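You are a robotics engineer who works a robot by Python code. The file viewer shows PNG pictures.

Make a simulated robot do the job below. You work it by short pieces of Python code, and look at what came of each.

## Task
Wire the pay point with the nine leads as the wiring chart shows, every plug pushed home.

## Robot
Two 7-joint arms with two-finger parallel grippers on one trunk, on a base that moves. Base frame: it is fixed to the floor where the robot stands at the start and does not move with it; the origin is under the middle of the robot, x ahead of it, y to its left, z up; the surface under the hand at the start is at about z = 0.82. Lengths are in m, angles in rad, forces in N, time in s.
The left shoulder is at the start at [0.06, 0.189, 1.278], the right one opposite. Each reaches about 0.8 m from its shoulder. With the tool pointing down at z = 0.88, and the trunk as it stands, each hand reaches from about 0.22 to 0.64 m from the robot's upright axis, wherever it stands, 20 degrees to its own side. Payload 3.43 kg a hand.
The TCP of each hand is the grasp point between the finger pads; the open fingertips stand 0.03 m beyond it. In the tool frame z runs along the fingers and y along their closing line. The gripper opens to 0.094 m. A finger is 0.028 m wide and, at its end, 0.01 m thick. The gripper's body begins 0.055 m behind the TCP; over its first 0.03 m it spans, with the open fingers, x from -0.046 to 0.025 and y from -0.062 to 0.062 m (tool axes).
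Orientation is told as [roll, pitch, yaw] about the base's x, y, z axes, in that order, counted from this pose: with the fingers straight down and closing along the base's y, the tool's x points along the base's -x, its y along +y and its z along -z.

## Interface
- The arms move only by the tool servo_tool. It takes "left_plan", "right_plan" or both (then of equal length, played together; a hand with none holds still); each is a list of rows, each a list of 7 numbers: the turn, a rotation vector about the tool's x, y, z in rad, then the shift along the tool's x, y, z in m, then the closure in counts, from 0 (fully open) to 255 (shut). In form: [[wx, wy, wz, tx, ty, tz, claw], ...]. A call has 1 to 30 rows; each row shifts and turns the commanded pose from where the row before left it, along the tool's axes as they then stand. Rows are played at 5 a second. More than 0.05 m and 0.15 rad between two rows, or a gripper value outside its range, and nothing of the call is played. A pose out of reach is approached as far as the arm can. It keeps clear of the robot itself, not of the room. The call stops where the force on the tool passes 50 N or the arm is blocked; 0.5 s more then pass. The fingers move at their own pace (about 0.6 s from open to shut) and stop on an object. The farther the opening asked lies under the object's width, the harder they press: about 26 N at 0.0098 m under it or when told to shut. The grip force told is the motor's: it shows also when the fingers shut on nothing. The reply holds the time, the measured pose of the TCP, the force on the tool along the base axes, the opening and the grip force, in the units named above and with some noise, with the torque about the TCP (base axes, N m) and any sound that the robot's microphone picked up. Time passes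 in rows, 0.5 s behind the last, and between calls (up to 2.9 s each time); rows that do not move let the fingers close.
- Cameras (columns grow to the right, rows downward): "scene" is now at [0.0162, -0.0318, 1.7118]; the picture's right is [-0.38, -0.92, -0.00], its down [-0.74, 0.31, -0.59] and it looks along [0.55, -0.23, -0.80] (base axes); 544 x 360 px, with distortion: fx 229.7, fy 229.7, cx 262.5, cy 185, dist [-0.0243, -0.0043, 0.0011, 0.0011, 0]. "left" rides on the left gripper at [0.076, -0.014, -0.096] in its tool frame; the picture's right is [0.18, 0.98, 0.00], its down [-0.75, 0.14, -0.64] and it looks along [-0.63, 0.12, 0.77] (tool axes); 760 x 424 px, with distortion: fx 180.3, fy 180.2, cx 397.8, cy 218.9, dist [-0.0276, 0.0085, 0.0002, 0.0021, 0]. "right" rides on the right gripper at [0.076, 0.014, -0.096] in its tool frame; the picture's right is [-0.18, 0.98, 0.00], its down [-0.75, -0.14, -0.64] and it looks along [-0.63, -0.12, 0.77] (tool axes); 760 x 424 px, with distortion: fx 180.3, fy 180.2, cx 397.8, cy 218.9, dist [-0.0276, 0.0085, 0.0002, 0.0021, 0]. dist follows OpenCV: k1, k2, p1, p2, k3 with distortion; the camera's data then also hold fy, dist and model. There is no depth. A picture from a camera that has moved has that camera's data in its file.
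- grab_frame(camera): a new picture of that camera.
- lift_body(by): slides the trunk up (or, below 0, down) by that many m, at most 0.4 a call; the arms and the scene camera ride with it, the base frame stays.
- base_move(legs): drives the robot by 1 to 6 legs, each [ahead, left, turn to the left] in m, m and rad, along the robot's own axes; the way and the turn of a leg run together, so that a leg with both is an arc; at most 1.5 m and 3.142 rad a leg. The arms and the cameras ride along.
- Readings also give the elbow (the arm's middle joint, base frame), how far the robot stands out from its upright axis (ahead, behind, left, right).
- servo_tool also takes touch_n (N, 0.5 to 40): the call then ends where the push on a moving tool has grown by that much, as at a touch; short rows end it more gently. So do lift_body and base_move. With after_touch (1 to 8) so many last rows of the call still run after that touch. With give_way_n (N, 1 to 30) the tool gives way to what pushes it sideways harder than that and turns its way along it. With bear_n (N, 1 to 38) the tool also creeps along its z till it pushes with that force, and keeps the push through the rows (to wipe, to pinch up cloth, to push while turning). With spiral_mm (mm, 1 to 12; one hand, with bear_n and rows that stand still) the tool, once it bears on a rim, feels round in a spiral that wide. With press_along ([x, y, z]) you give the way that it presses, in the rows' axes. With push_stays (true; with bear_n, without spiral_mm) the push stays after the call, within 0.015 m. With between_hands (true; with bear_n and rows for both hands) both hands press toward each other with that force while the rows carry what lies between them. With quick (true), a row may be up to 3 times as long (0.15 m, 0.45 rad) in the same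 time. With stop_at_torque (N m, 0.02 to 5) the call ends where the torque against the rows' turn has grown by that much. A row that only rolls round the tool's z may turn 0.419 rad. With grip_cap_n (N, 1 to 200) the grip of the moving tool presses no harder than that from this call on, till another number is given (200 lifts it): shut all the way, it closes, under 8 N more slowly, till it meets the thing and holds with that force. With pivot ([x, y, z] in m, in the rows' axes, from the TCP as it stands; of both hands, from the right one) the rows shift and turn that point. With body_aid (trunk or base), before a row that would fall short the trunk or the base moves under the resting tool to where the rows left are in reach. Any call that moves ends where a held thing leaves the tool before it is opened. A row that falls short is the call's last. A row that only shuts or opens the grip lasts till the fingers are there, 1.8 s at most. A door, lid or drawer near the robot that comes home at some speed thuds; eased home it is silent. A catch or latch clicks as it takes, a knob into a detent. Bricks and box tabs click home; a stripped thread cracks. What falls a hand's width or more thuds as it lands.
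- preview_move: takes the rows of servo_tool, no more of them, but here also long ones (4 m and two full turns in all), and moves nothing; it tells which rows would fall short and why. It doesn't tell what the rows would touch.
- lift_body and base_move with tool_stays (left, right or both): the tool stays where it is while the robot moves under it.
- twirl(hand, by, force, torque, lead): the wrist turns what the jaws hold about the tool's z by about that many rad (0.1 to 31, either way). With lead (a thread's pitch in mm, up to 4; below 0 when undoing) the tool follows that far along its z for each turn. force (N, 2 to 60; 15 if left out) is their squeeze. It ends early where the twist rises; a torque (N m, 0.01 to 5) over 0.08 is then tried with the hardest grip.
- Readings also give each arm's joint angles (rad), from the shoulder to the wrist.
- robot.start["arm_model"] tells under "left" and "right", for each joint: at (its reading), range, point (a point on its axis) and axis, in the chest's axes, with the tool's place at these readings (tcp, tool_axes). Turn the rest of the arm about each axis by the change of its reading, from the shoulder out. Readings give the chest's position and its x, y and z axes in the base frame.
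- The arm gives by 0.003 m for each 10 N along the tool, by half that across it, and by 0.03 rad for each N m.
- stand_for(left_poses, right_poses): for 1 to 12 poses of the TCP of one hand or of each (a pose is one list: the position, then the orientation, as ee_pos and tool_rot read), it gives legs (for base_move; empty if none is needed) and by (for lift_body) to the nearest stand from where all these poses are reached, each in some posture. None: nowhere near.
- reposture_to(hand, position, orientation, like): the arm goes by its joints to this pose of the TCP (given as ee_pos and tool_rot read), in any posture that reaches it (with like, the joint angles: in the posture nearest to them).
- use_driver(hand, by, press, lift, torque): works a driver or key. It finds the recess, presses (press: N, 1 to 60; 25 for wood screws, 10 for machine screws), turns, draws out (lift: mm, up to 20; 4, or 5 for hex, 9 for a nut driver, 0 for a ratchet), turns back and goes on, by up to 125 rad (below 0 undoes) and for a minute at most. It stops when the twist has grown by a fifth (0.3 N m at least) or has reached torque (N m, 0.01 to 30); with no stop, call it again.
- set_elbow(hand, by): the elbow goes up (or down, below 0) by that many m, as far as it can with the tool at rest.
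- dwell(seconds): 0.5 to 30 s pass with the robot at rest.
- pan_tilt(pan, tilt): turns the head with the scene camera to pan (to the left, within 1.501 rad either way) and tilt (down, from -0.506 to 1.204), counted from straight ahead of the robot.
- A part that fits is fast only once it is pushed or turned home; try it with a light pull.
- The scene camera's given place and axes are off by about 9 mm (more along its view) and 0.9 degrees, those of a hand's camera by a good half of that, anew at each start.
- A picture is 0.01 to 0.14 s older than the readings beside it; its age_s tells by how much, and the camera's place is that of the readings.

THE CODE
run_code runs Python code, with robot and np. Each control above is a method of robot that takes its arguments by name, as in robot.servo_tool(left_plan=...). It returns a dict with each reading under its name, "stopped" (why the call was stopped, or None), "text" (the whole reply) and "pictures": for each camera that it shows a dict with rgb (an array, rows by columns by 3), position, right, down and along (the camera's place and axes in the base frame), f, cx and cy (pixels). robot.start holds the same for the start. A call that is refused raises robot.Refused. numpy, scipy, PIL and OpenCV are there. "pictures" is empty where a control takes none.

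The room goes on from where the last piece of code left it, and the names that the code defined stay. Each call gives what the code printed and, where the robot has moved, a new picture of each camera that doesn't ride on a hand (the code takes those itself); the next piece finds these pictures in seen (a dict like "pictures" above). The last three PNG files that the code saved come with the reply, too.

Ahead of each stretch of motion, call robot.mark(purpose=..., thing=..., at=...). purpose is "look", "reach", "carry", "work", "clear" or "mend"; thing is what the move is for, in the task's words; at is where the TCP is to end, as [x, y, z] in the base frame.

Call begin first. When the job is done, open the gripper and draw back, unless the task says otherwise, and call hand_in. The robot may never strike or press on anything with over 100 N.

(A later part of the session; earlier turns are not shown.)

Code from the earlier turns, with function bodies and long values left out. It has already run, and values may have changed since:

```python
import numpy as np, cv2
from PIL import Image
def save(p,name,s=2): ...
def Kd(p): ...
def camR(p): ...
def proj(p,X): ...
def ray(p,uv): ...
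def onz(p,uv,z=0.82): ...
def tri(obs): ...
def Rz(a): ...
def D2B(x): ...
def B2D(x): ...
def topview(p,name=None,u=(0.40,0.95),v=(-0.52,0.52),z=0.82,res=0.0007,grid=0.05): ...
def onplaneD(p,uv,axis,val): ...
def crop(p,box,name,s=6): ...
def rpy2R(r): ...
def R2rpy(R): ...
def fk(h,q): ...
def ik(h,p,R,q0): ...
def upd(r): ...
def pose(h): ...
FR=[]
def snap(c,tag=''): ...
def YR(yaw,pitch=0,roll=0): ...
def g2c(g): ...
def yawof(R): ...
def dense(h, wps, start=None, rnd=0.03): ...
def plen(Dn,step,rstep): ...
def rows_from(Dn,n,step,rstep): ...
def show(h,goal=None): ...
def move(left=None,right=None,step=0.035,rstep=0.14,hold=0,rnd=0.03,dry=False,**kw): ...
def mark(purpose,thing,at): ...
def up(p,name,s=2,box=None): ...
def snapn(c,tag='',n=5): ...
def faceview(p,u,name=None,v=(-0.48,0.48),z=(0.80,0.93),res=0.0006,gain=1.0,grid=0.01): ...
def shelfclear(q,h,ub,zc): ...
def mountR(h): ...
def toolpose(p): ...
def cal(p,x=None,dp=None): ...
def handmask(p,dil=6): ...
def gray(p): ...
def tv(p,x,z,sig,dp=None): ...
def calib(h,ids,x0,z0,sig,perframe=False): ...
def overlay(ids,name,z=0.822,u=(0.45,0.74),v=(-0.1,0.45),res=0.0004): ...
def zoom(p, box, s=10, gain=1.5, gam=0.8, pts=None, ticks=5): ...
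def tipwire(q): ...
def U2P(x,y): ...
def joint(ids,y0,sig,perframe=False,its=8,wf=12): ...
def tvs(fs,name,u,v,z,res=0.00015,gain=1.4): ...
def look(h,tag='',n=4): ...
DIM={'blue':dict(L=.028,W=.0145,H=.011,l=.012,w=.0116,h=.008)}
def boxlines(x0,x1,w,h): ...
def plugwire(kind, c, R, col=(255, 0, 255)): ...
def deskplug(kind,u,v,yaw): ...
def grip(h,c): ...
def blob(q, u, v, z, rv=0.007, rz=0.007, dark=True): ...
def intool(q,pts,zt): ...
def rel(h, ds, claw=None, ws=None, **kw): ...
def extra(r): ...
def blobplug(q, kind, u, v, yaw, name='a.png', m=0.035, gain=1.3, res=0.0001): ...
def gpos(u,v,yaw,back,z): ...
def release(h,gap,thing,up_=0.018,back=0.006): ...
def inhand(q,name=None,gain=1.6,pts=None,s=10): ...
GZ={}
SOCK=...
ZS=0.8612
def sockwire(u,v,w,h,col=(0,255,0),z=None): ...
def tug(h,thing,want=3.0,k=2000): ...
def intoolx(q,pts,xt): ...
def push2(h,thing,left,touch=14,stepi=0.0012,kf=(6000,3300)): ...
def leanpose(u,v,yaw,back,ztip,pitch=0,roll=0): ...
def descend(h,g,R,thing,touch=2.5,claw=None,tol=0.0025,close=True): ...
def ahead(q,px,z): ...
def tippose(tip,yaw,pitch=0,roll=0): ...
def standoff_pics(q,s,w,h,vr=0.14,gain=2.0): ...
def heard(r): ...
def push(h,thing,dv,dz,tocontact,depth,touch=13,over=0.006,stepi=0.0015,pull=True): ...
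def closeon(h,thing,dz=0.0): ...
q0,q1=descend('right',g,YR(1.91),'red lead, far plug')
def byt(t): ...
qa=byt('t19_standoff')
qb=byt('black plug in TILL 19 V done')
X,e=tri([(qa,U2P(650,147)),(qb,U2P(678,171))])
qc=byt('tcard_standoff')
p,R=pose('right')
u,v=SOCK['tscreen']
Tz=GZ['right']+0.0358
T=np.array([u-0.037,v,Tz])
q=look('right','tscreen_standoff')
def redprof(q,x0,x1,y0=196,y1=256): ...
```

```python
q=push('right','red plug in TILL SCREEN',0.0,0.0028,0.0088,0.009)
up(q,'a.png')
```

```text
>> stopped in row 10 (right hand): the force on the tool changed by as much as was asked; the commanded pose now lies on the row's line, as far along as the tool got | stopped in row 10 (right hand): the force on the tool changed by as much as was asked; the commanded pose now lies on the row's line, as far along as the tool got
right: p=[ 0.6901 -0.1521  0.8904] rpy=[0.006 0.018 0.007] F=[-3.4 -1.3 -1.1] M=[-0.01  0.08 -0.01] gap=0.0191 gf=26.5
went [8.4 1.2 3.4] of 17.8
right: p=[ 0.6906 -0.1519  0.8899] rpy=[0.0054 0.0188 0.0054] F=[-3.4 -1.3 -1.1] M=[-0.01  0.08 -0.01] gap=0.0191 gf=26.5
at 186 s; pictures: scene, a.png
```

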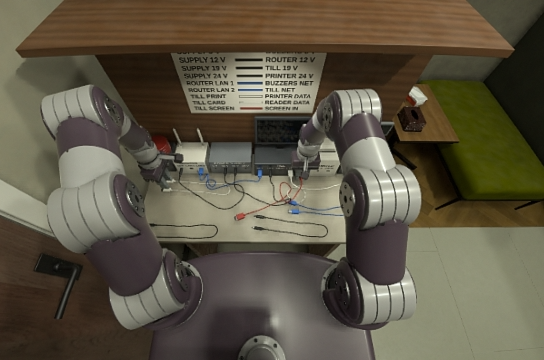

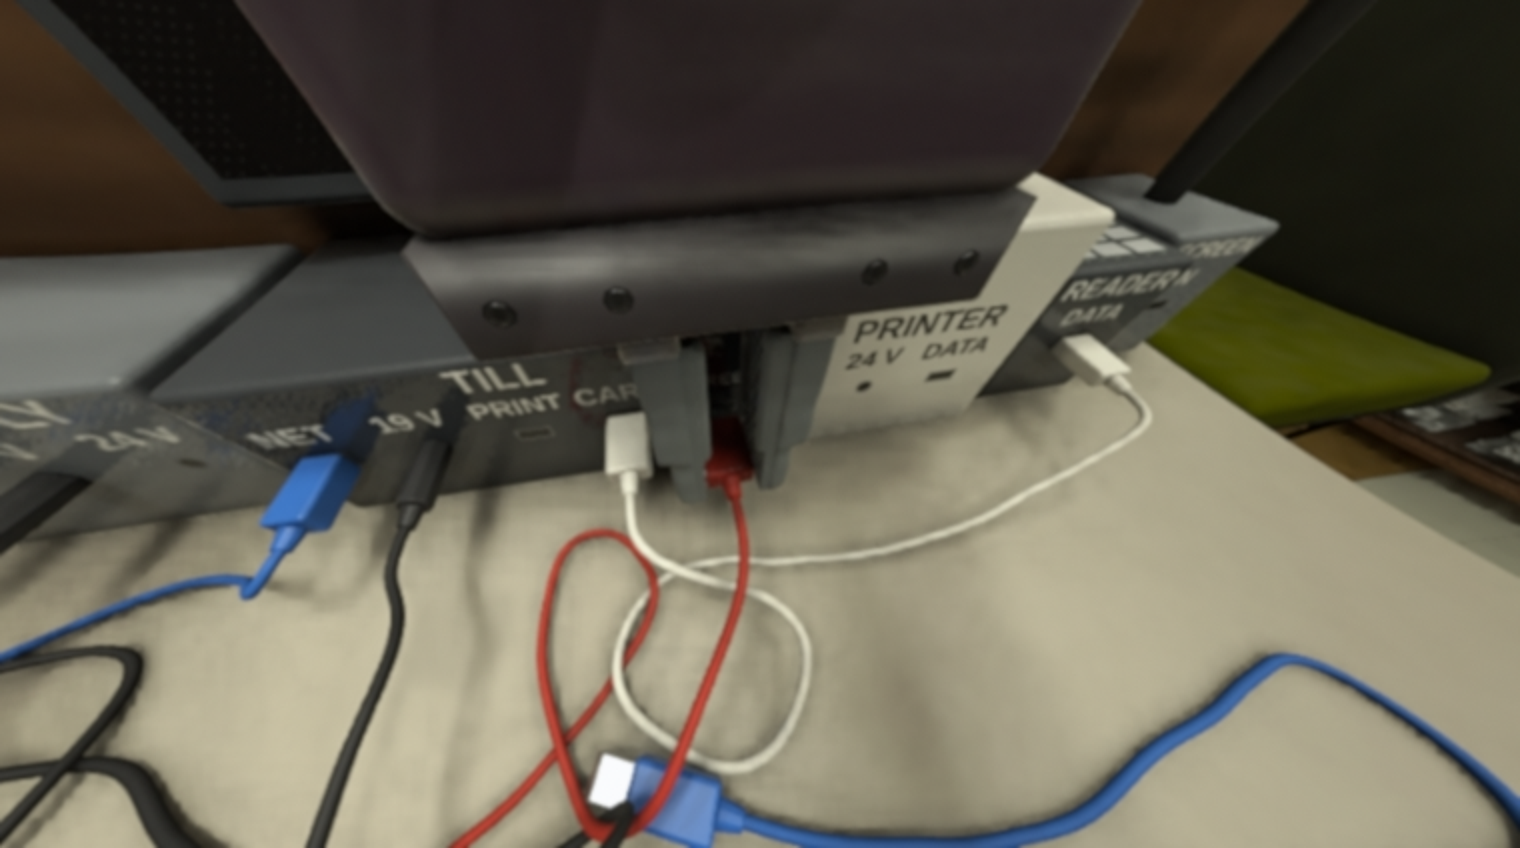

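```python
u,v=SOCK['tscreen']
Image.fromarray(np.hstack([zoom(q,(345,185,385,245),s=16,gain=3.0,gam=0.8),zoom(q,(345,185,385,245),s=16,gain=3.0,gam=0.8,pts=sockwire(u,v,0.0145,0.005))])).save('a.png')
im=faceview(q,u,None,v=(-0.29,-0.03),z=(0.81,0.91),res=0.0002,gain=1.8)
for k,(a,b) in SOCK.items():
    if abs(a-u)<0.003 and -0.29<b<-0.03: cv2.drawMarker(im,(int(round((-0.03-b)/0.0002)),int(round((0.91-ZS)/0.0002))),(0,255,0),cv2.MARKER_CROSS,9,1)
Image.fromarray(im).save('c.png')
```

```text
at 186 s; pictures: a.png, c.png
```

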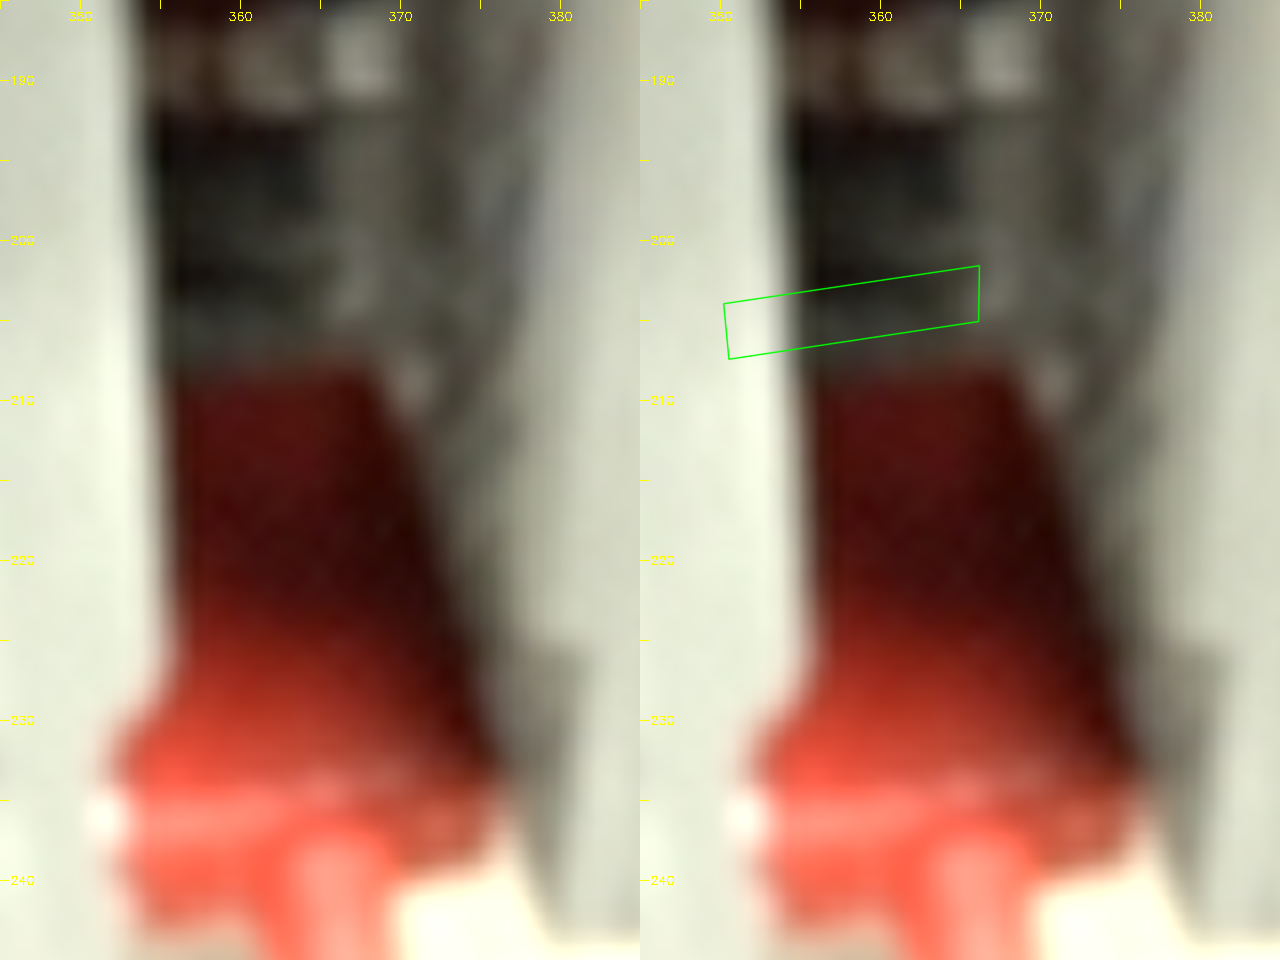

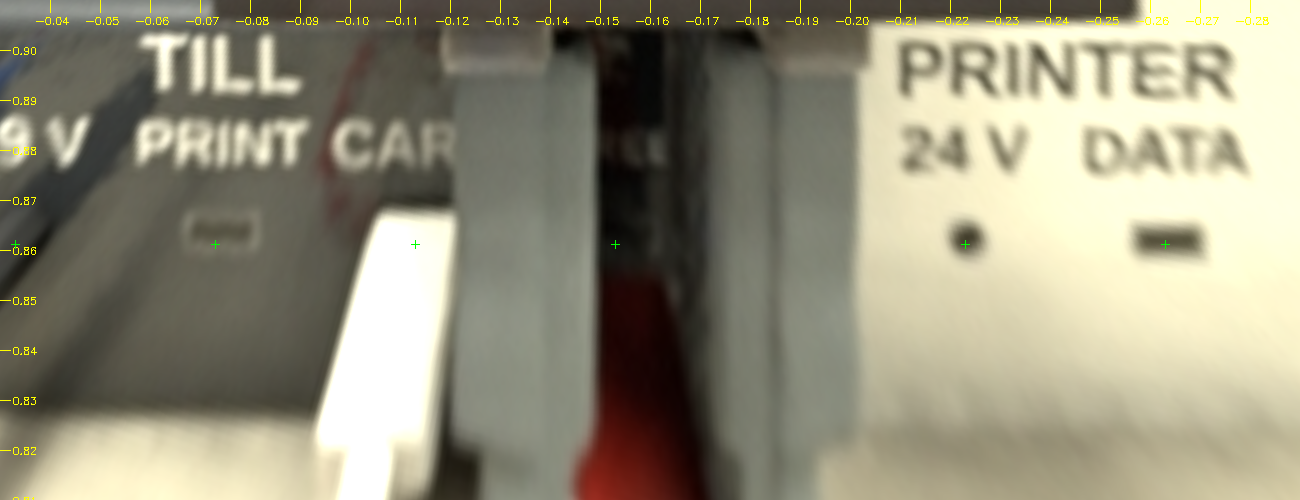

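```python
p,R=pose('right'); mark('work','red plug in TILL SCREEN',p+[0.009,0,0.0016])
r=rel('right',[[-0.0014,0,0.0006],[0,-0.0002,0.001]]+[[0.0013,0,0]]*13,touch_n=14)
print('went',np.round((pose('right')[0]-p)*1000,1)); q=look('right','red plug in TILL SCREEN 2'); show('right')
if heard(r): tug('right','red plug in TILL SCREEN',want=2.5); q=look('right','red tscreen done'); show('right')
Image.fromarray(zoom(q,(345,185,385,245),s=16,gain=3.0,gam=0.8)).save('a.png')
```

```text
>> stopped in row 15 (right hand): the force on the tool changed by as much as was asked; the commanded pose now lies on the row's line, as far along as the tool got | heard: snap | stopped in row 15 (right hand): the force on the tool changed by as much as was asked; the commanded pose now lies on the row's line, as far along as the tool got
right: p=[ 0.6995 -0.1537  0.8906] rpy=[-0.001  0.02  -0.001] F=[-3.9 -1.4  0.7] M=[-0.07  0.02 -0.07] gap=0.0187 gf=25.9
went [ 8.9 -1.9  0.7]
right: p=[ 0.6988 -0.153   0.8906] rpy=[ 0.0001  0.0168 -0.0023] F=[-3.9 -1.4  0.7] M=[-0.07  0.02 -0.07] gap=0.0187 gf=25.9
right: p=[ 0.699  -0.1538  0.8902] rpy=[ 0.007  0.001 -0.002] F=[ 2.3 -1.9 -1.1] M=[-0.04  0.02 -0.02] gap=0.0187 gf=26.6
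right: p=[ 0.697  -0.1526  0.891 ] rpy=[ 0.0053  0.001  -0.0028] F=[ 2.3 -1.9 -1.1] M=[-0.04  0.02 -0.02] gap=0.0187 gf=26.6
at 191 s; pictures: scene, a.png
```

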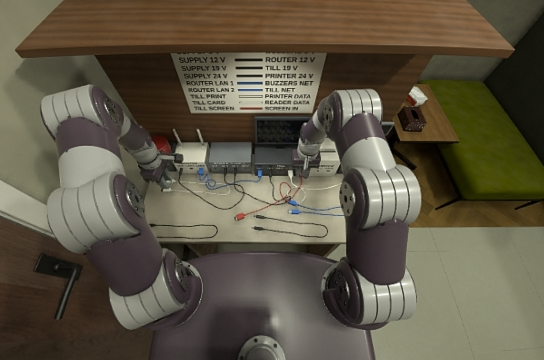

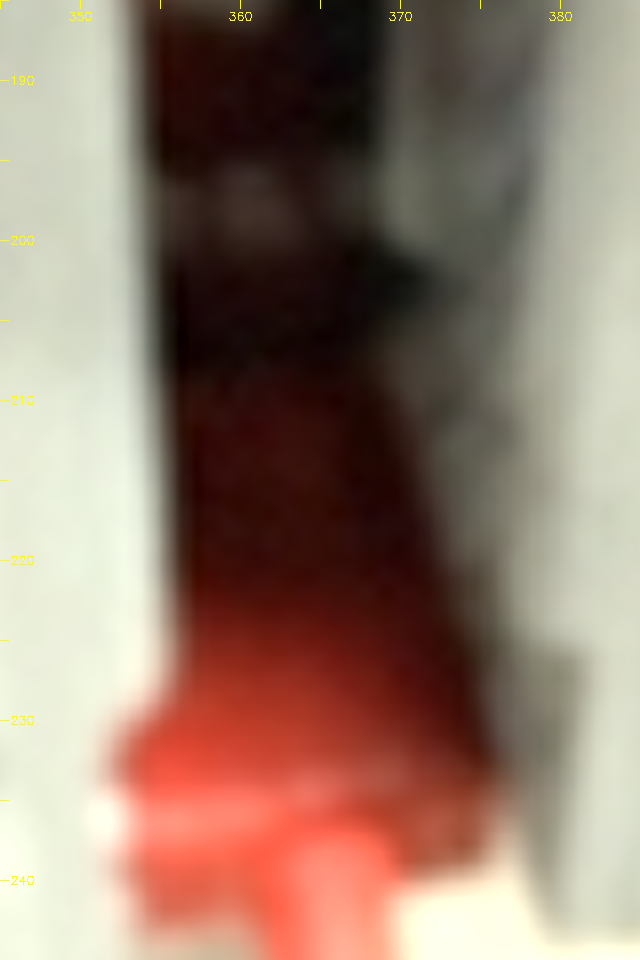

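```python
qs=snapn('scene',n=8)
im=topview(qs,None,u=(0.44,0.76),v=(-0.30,0.18),z=0.825,res=0.0003,grid=0.02); Image.fromarray(np.clip(im*1.2,0,255).astype(np.uint8)).save('a.png')
up(q,'b.png')
```

```text
at 191 s; pictures: a.png, b.png
```

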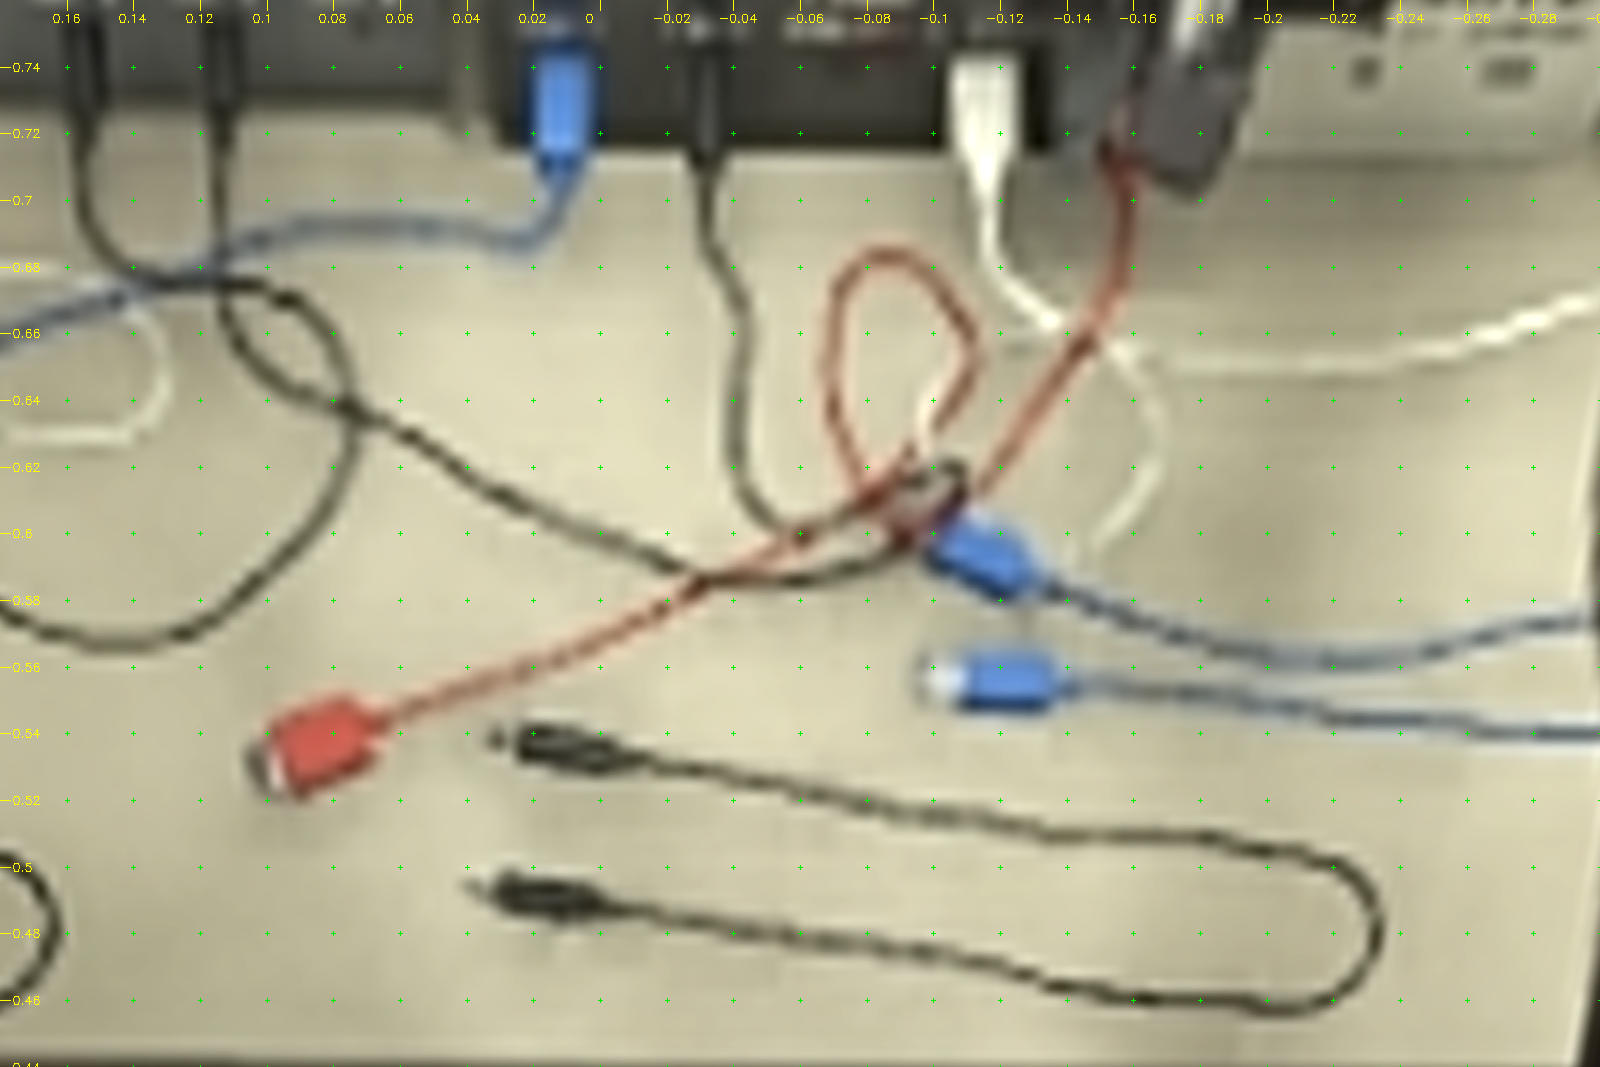

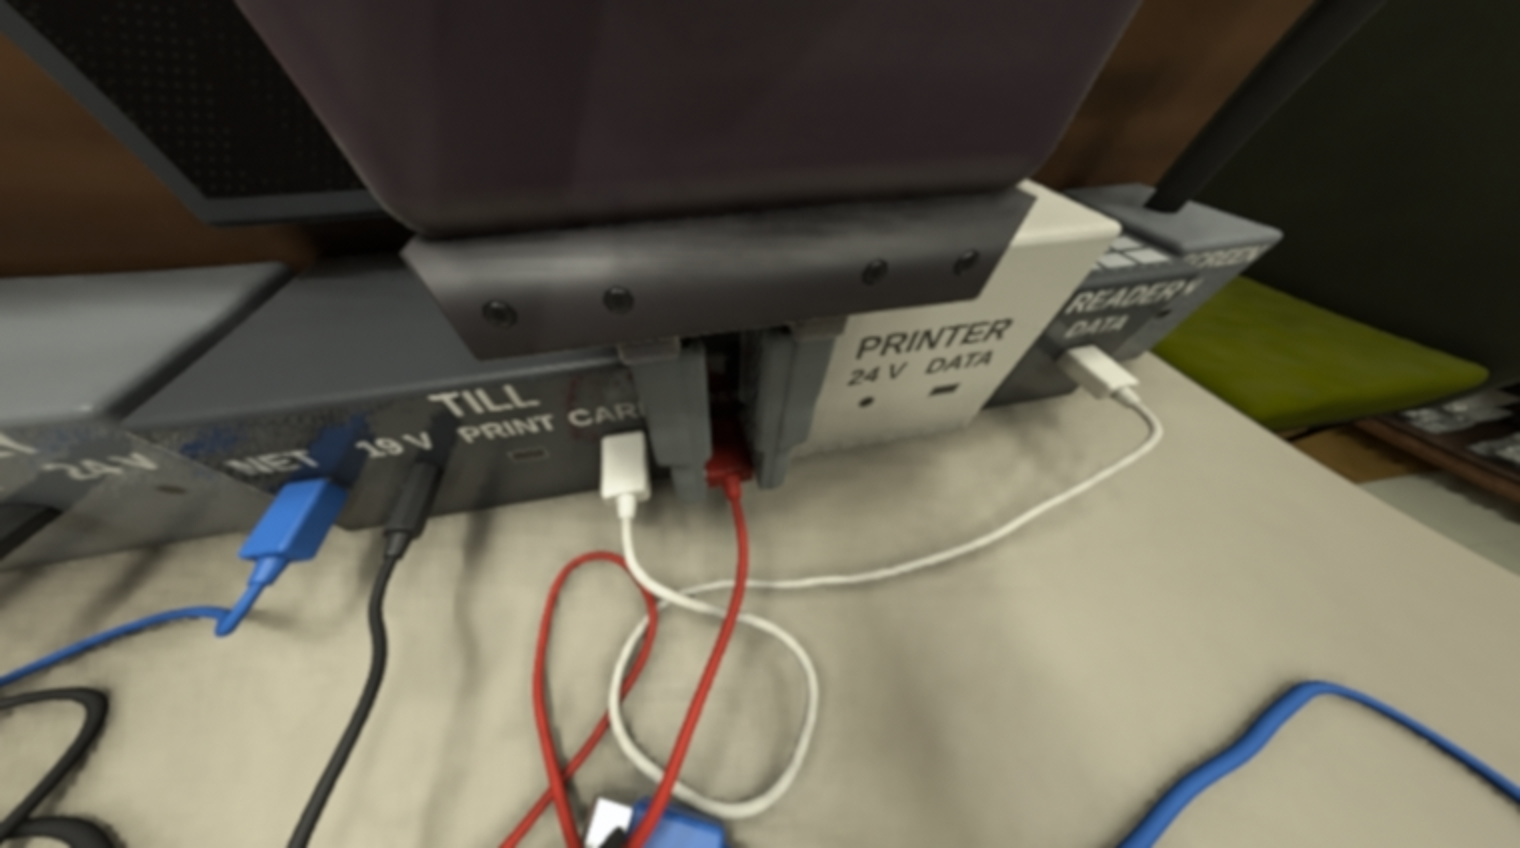

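```python
qh=byt('red far hover')
DIM['hdmi'].update(L=0.026,W=0.019,H=0.009,l=0.008)
blobplug(qh,'hdmi',0.538,0.083,1.95,'a.png',m=0.03,res=0.0001,gain=1.3)
```

```text
at 191 s; pictures: a.png
```

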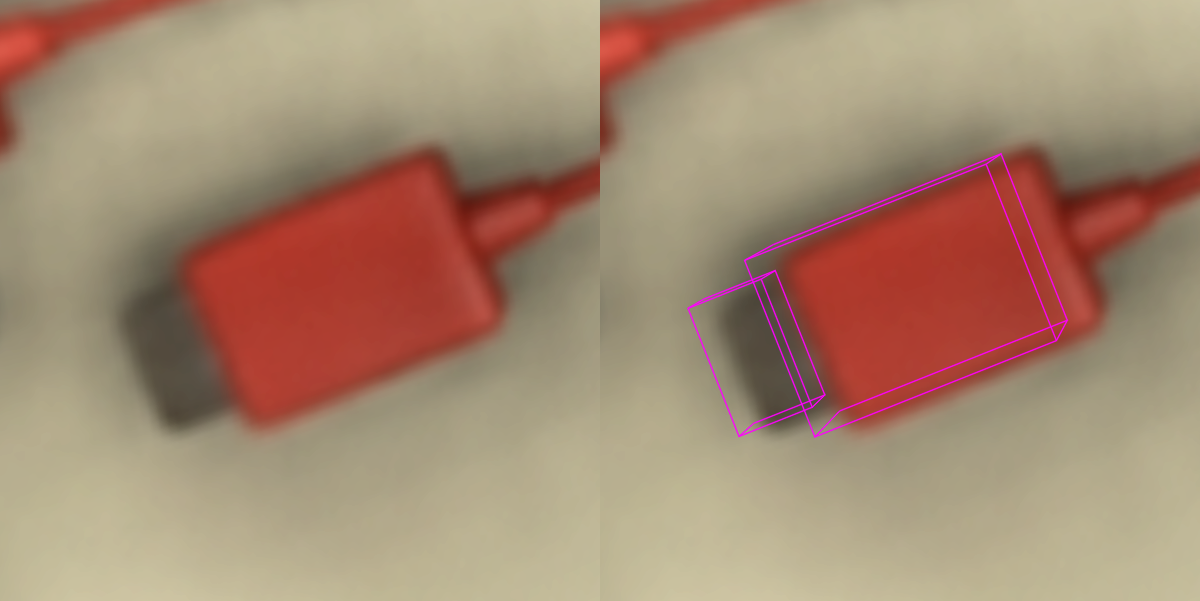

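```python
yw=1.975; PIT=-0.12; g,Rg=leanpose(0.539,0.079,yw,0.0055,0.8232,PIT); cR=g2c(0.028)
w0=release('right',0.026,'red plug in TILL SCREEN',up_=0.022)
WR=w0+[([0.665,-0.125,0.945],YR(0.2),cR),([0.57,0.02,0.94],YR(1.5,-0.08),cR),(g+[0,0,0.05],Rg,cR),(g+[0,0,0.022],Rg,cR)]
mark('reach','red lead, second plug',g)
r=move(right=WR,step=0.03,rnd=0.015)
qr=look('right','red near hover'); show('right')
blobplug(qr,'hdmi',0.539,0.079,yw,'a.png',m=0.03,res=0.0001,gain=1.3)
up(qr,'b.png'); print(g, B2D(qr['T']))
```

```text
right: p=[0.5415 0.0699 0.8755] rpy=[ 0.003 -0.125  1.971] F=[0.5 0.  0.6] M=[0.01 0.01 0.03] gap=0.0272 gf=0.1 err_mm=[-1.  -0.8  0.5]
right: p=[0.5404 0.0708 0.877 ] rpy=[ 0.0028 -0.1238  1.9706] F=[0.5 0.  0.6] M=[0.01 0.01 0.03] gap=0.0272 gf=0.1
[0.5426 0.0706 0.853 ] [0.5404 0.0708 0.877 ]
at 196 s; pictures: scene, a.png, b.png
```

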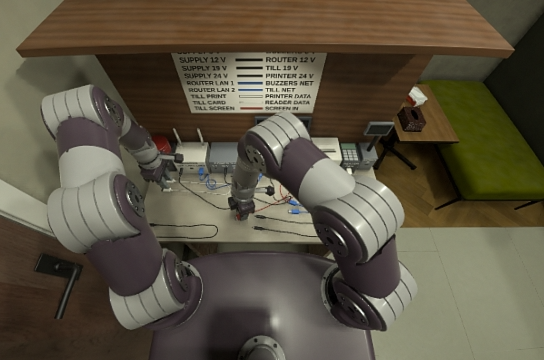

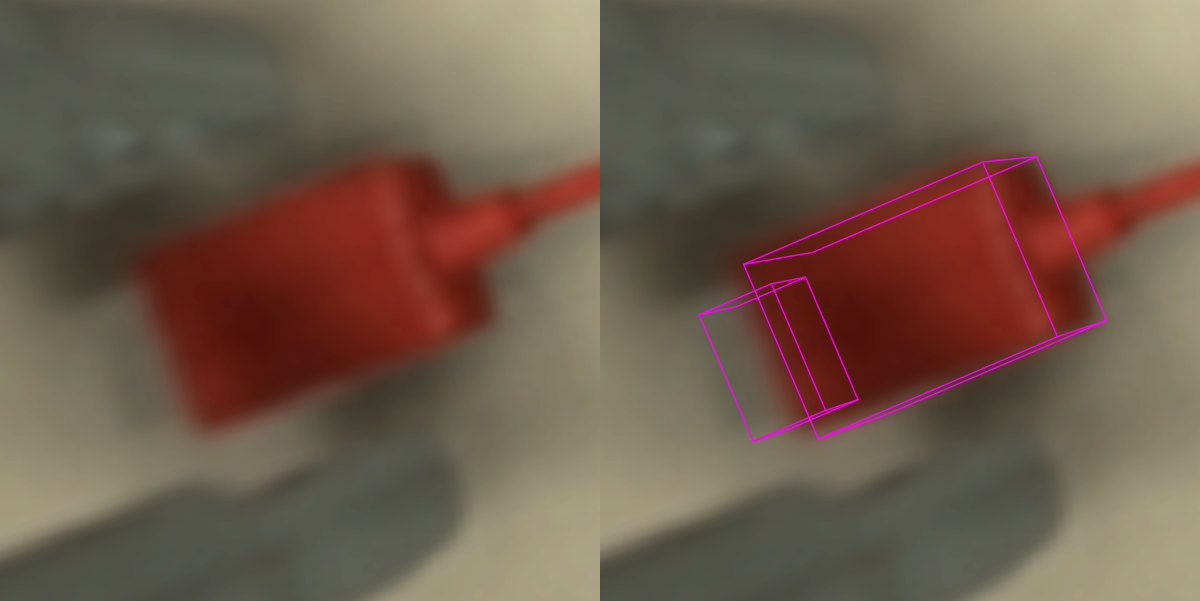

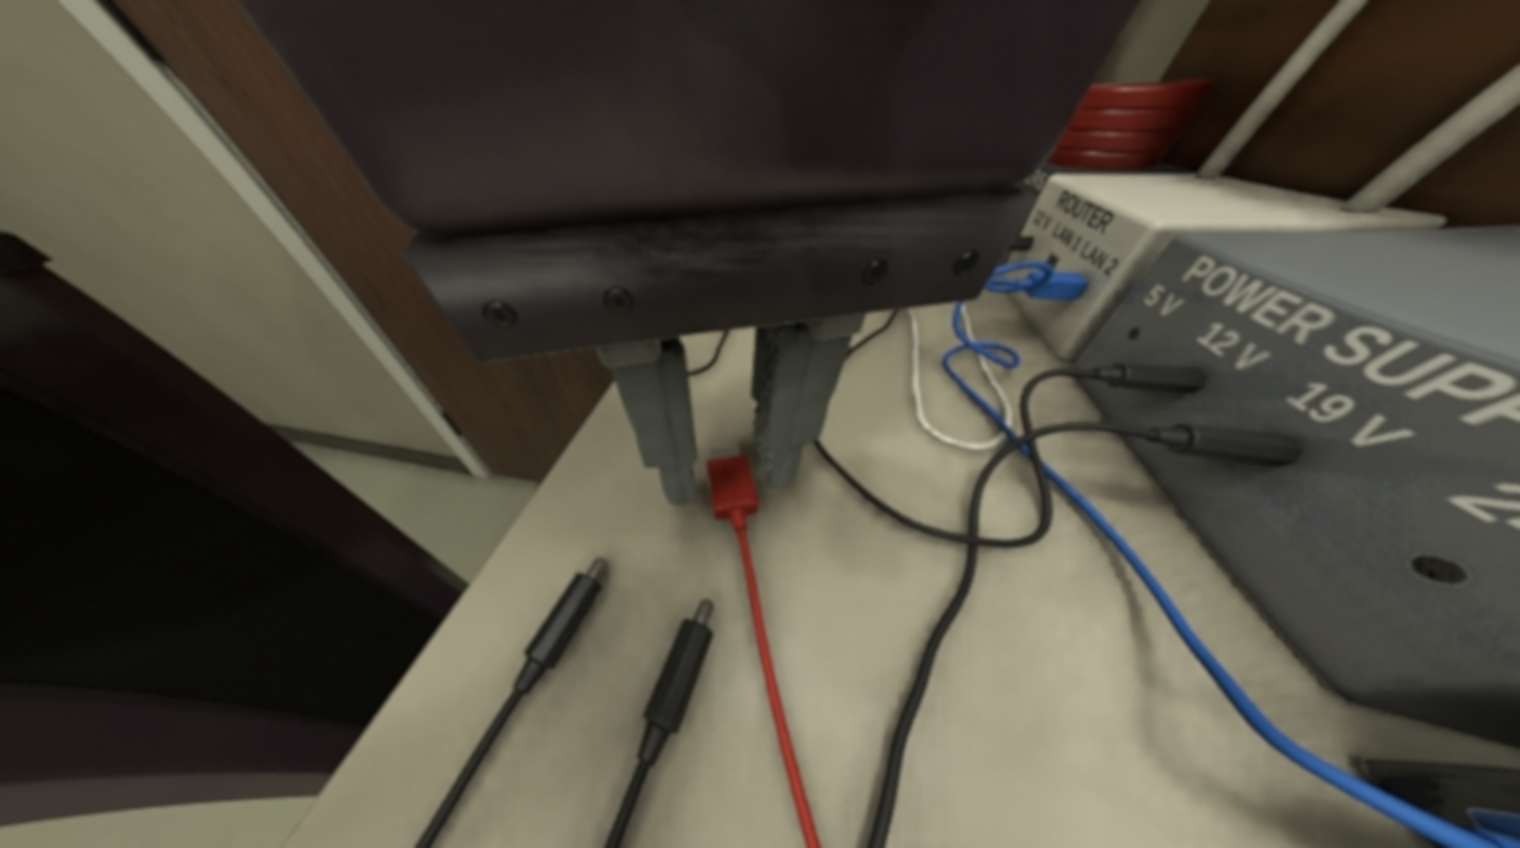

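```python
g=np.array([0.5424,0.0716,0.853])
q0,q1=descend('right',g,Rg,'red lead, second plug')
Image.fromarray(np.hstack([inhand(q0,gain=1.6),inhand(q1,gain=1.6)])).save('a.png')
print(ahead(q1,[(360,209),(360,203)],0.829))
```

```text
right: p=[0.5427 0.0736 0.8525] rpy=[-0.003 -0.121  1.971] F=[ 0.2  0.1 -0.5] M=[ 0.01  0.03 -0.01] gap=0.0272 gf=0.0 err_mm=[ 0.3  2.  -0.5]
right: p=[0.544  0.072  0.8529] rpy=[-0.002  -0.12    1.9695] F=[ 0.2  0.1 -0.5] M=[ 0.01  0.03 -0.01] gap=0.0272 gf=0.0
right: p=[0.5444 0.0731 0.8514] rpy=[-0.003 -0.118  1.971] F=[-0.1  0.5 -0.2] M=[ 0.    0.   -0.04] gap=0.0191 gf=26.1
right: p=[0.5439 0.0718 0.8519] rpy=[-0.001  -0.12    1.9682] F=[-0.1  0.5 -0.2] M=[ 0.    0.   -0.04] gap=0.0191 gf=26.1
grasp z 0.852178737095576 goal 0.853
[[ 0.0234 -0.0017 -0.0229]
 [ 0.0309 -0.003  -0.0229]]
at 198 s; pictures: scene, a.png
```

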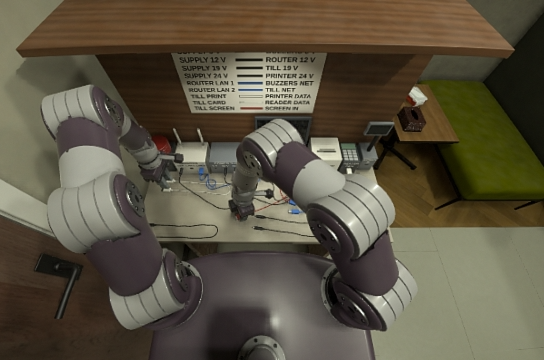

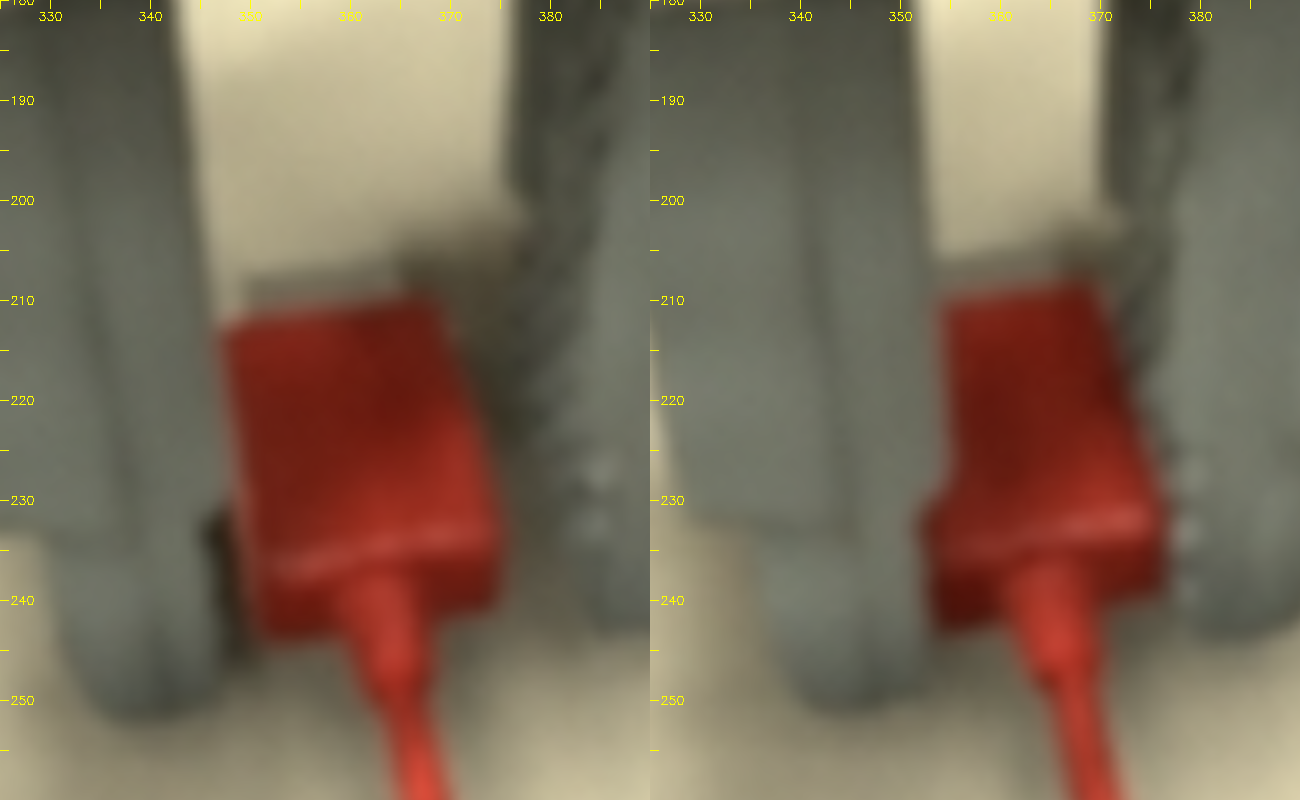

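```python
GZ['right']=0.8519
p,R=pose('right'); u,v=SOCK['screen']; Tz=GZ['right']+0.0366; T=np.array([u-0.0404,v,Tz])
mark('carry','red lead to SCREEN IN',T)
r=move(right=[(p+[-0.006,-0.004,0.048],R,255),([0.50,-0.04,0.918],YR(1.55,PIT),255),([0.515,-0.19,0.918],YR(0.8,PIT),255),([0.60,-0.335,0.91],YR(0.2,PIT),255)],step=0.025,rnd=0.04)
q=look('right','red mid'); show('right'); up(q,'a.png')
qs=snapn('scene',n=6)
im=topview(qs,None,u=(0.44,0.76),v=(-0.40,0.14),z=0.825,res=0.00035,grid=0.02); Image.fromarray(np.clip(im*1.2,0,255).astype(np.uint8)).save('b.png')
```

```text
right: p=[ 0.6021 -0.3335  0.9116] rpy=[ 0.001 -0.121  0.207] F=[0.7 1.5 0.1] M=[-0.01  0.01  0.02] gap=0.0188 gf=25.6 err_mm=[2.1 1.5 1.6]
right: p=[ 0.6023 -0.3321  0.9112] rpy=[-0.0003 -0.1183  0.2055] F=[0.7 1.5 0.1] M=[-0.01  0.01  0.02] gap=0.0188 gf=25.6
at 204 s; pictures: scene, a.png, b.png
```

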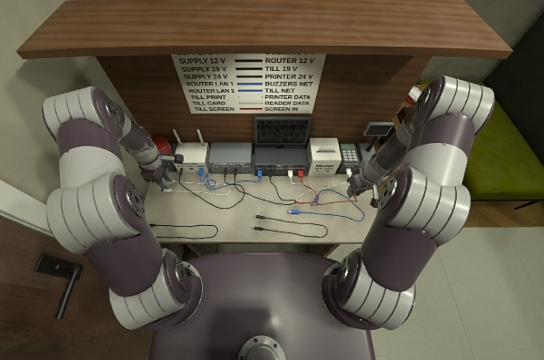

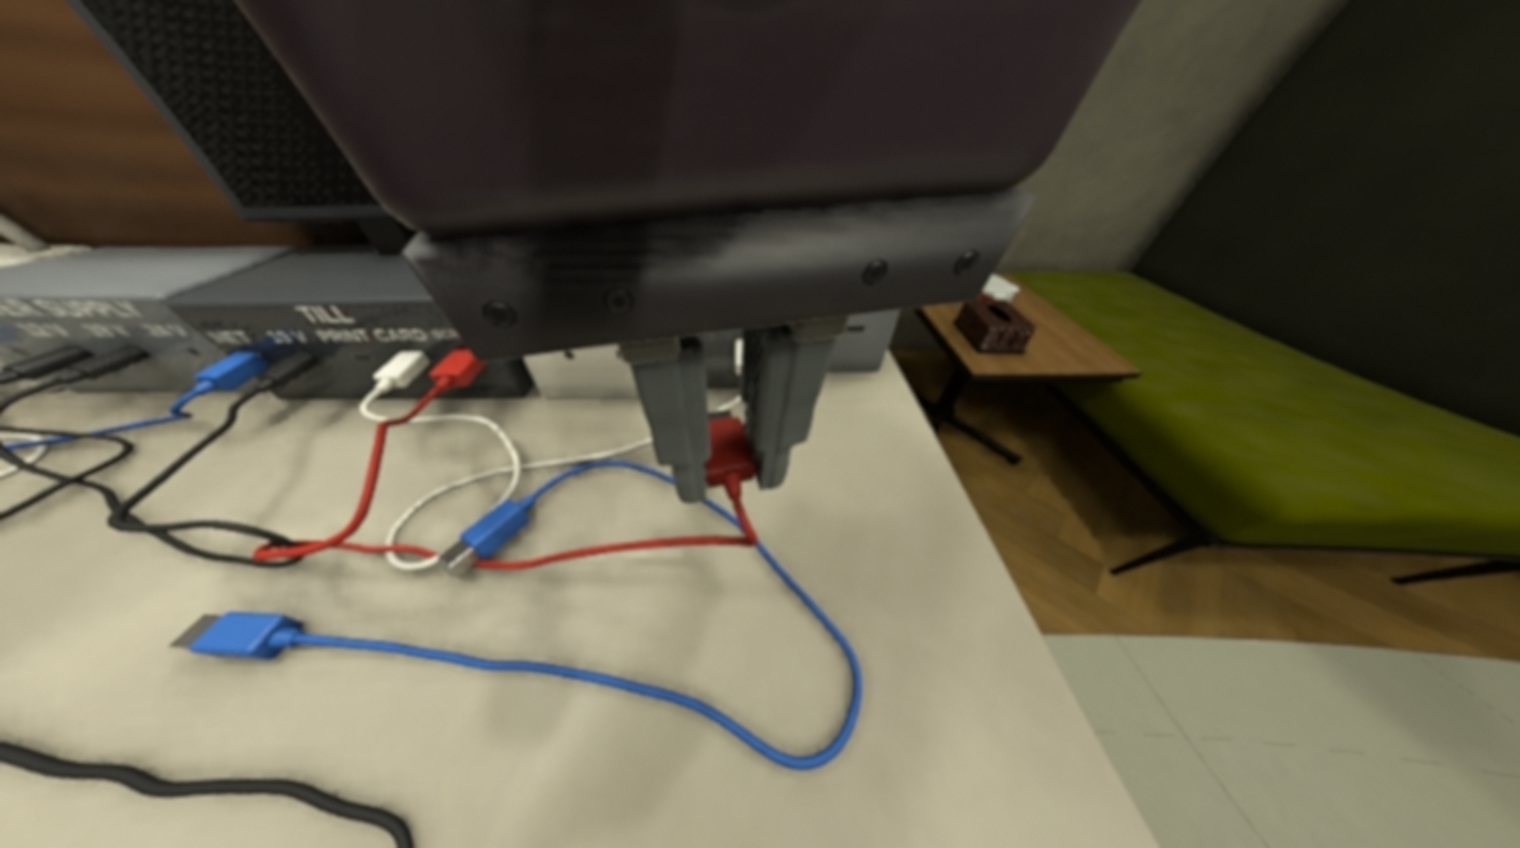

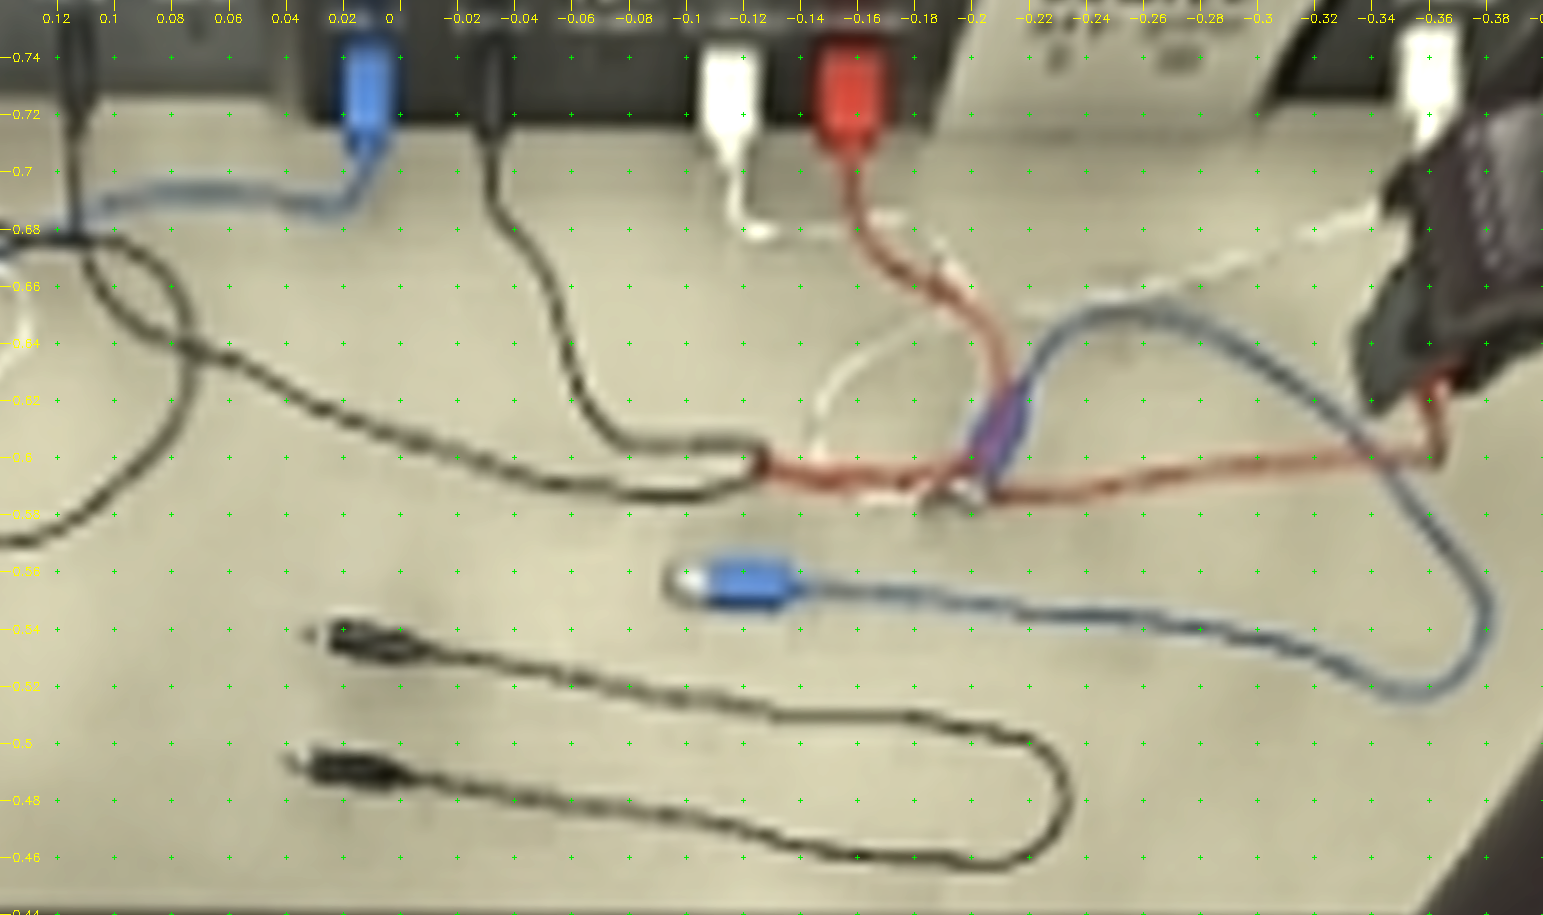

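```python
Image.fromarray(zoom(q,(110,190,330,310),s=7,gain=1.3)).save('a.png')
qs=snapn('scene',n=10)
print(proj(qs,D2B([0.6,-0.2,0.84])))
im=Image.fromarray(qs['rgb']).crop((285,165,365,225)).resize((1280,960),Image.BICUBIC); im.save('b.png')
```

```text
[314.67   198.9872]
at 204 s; pictures: a.png, b.png
```

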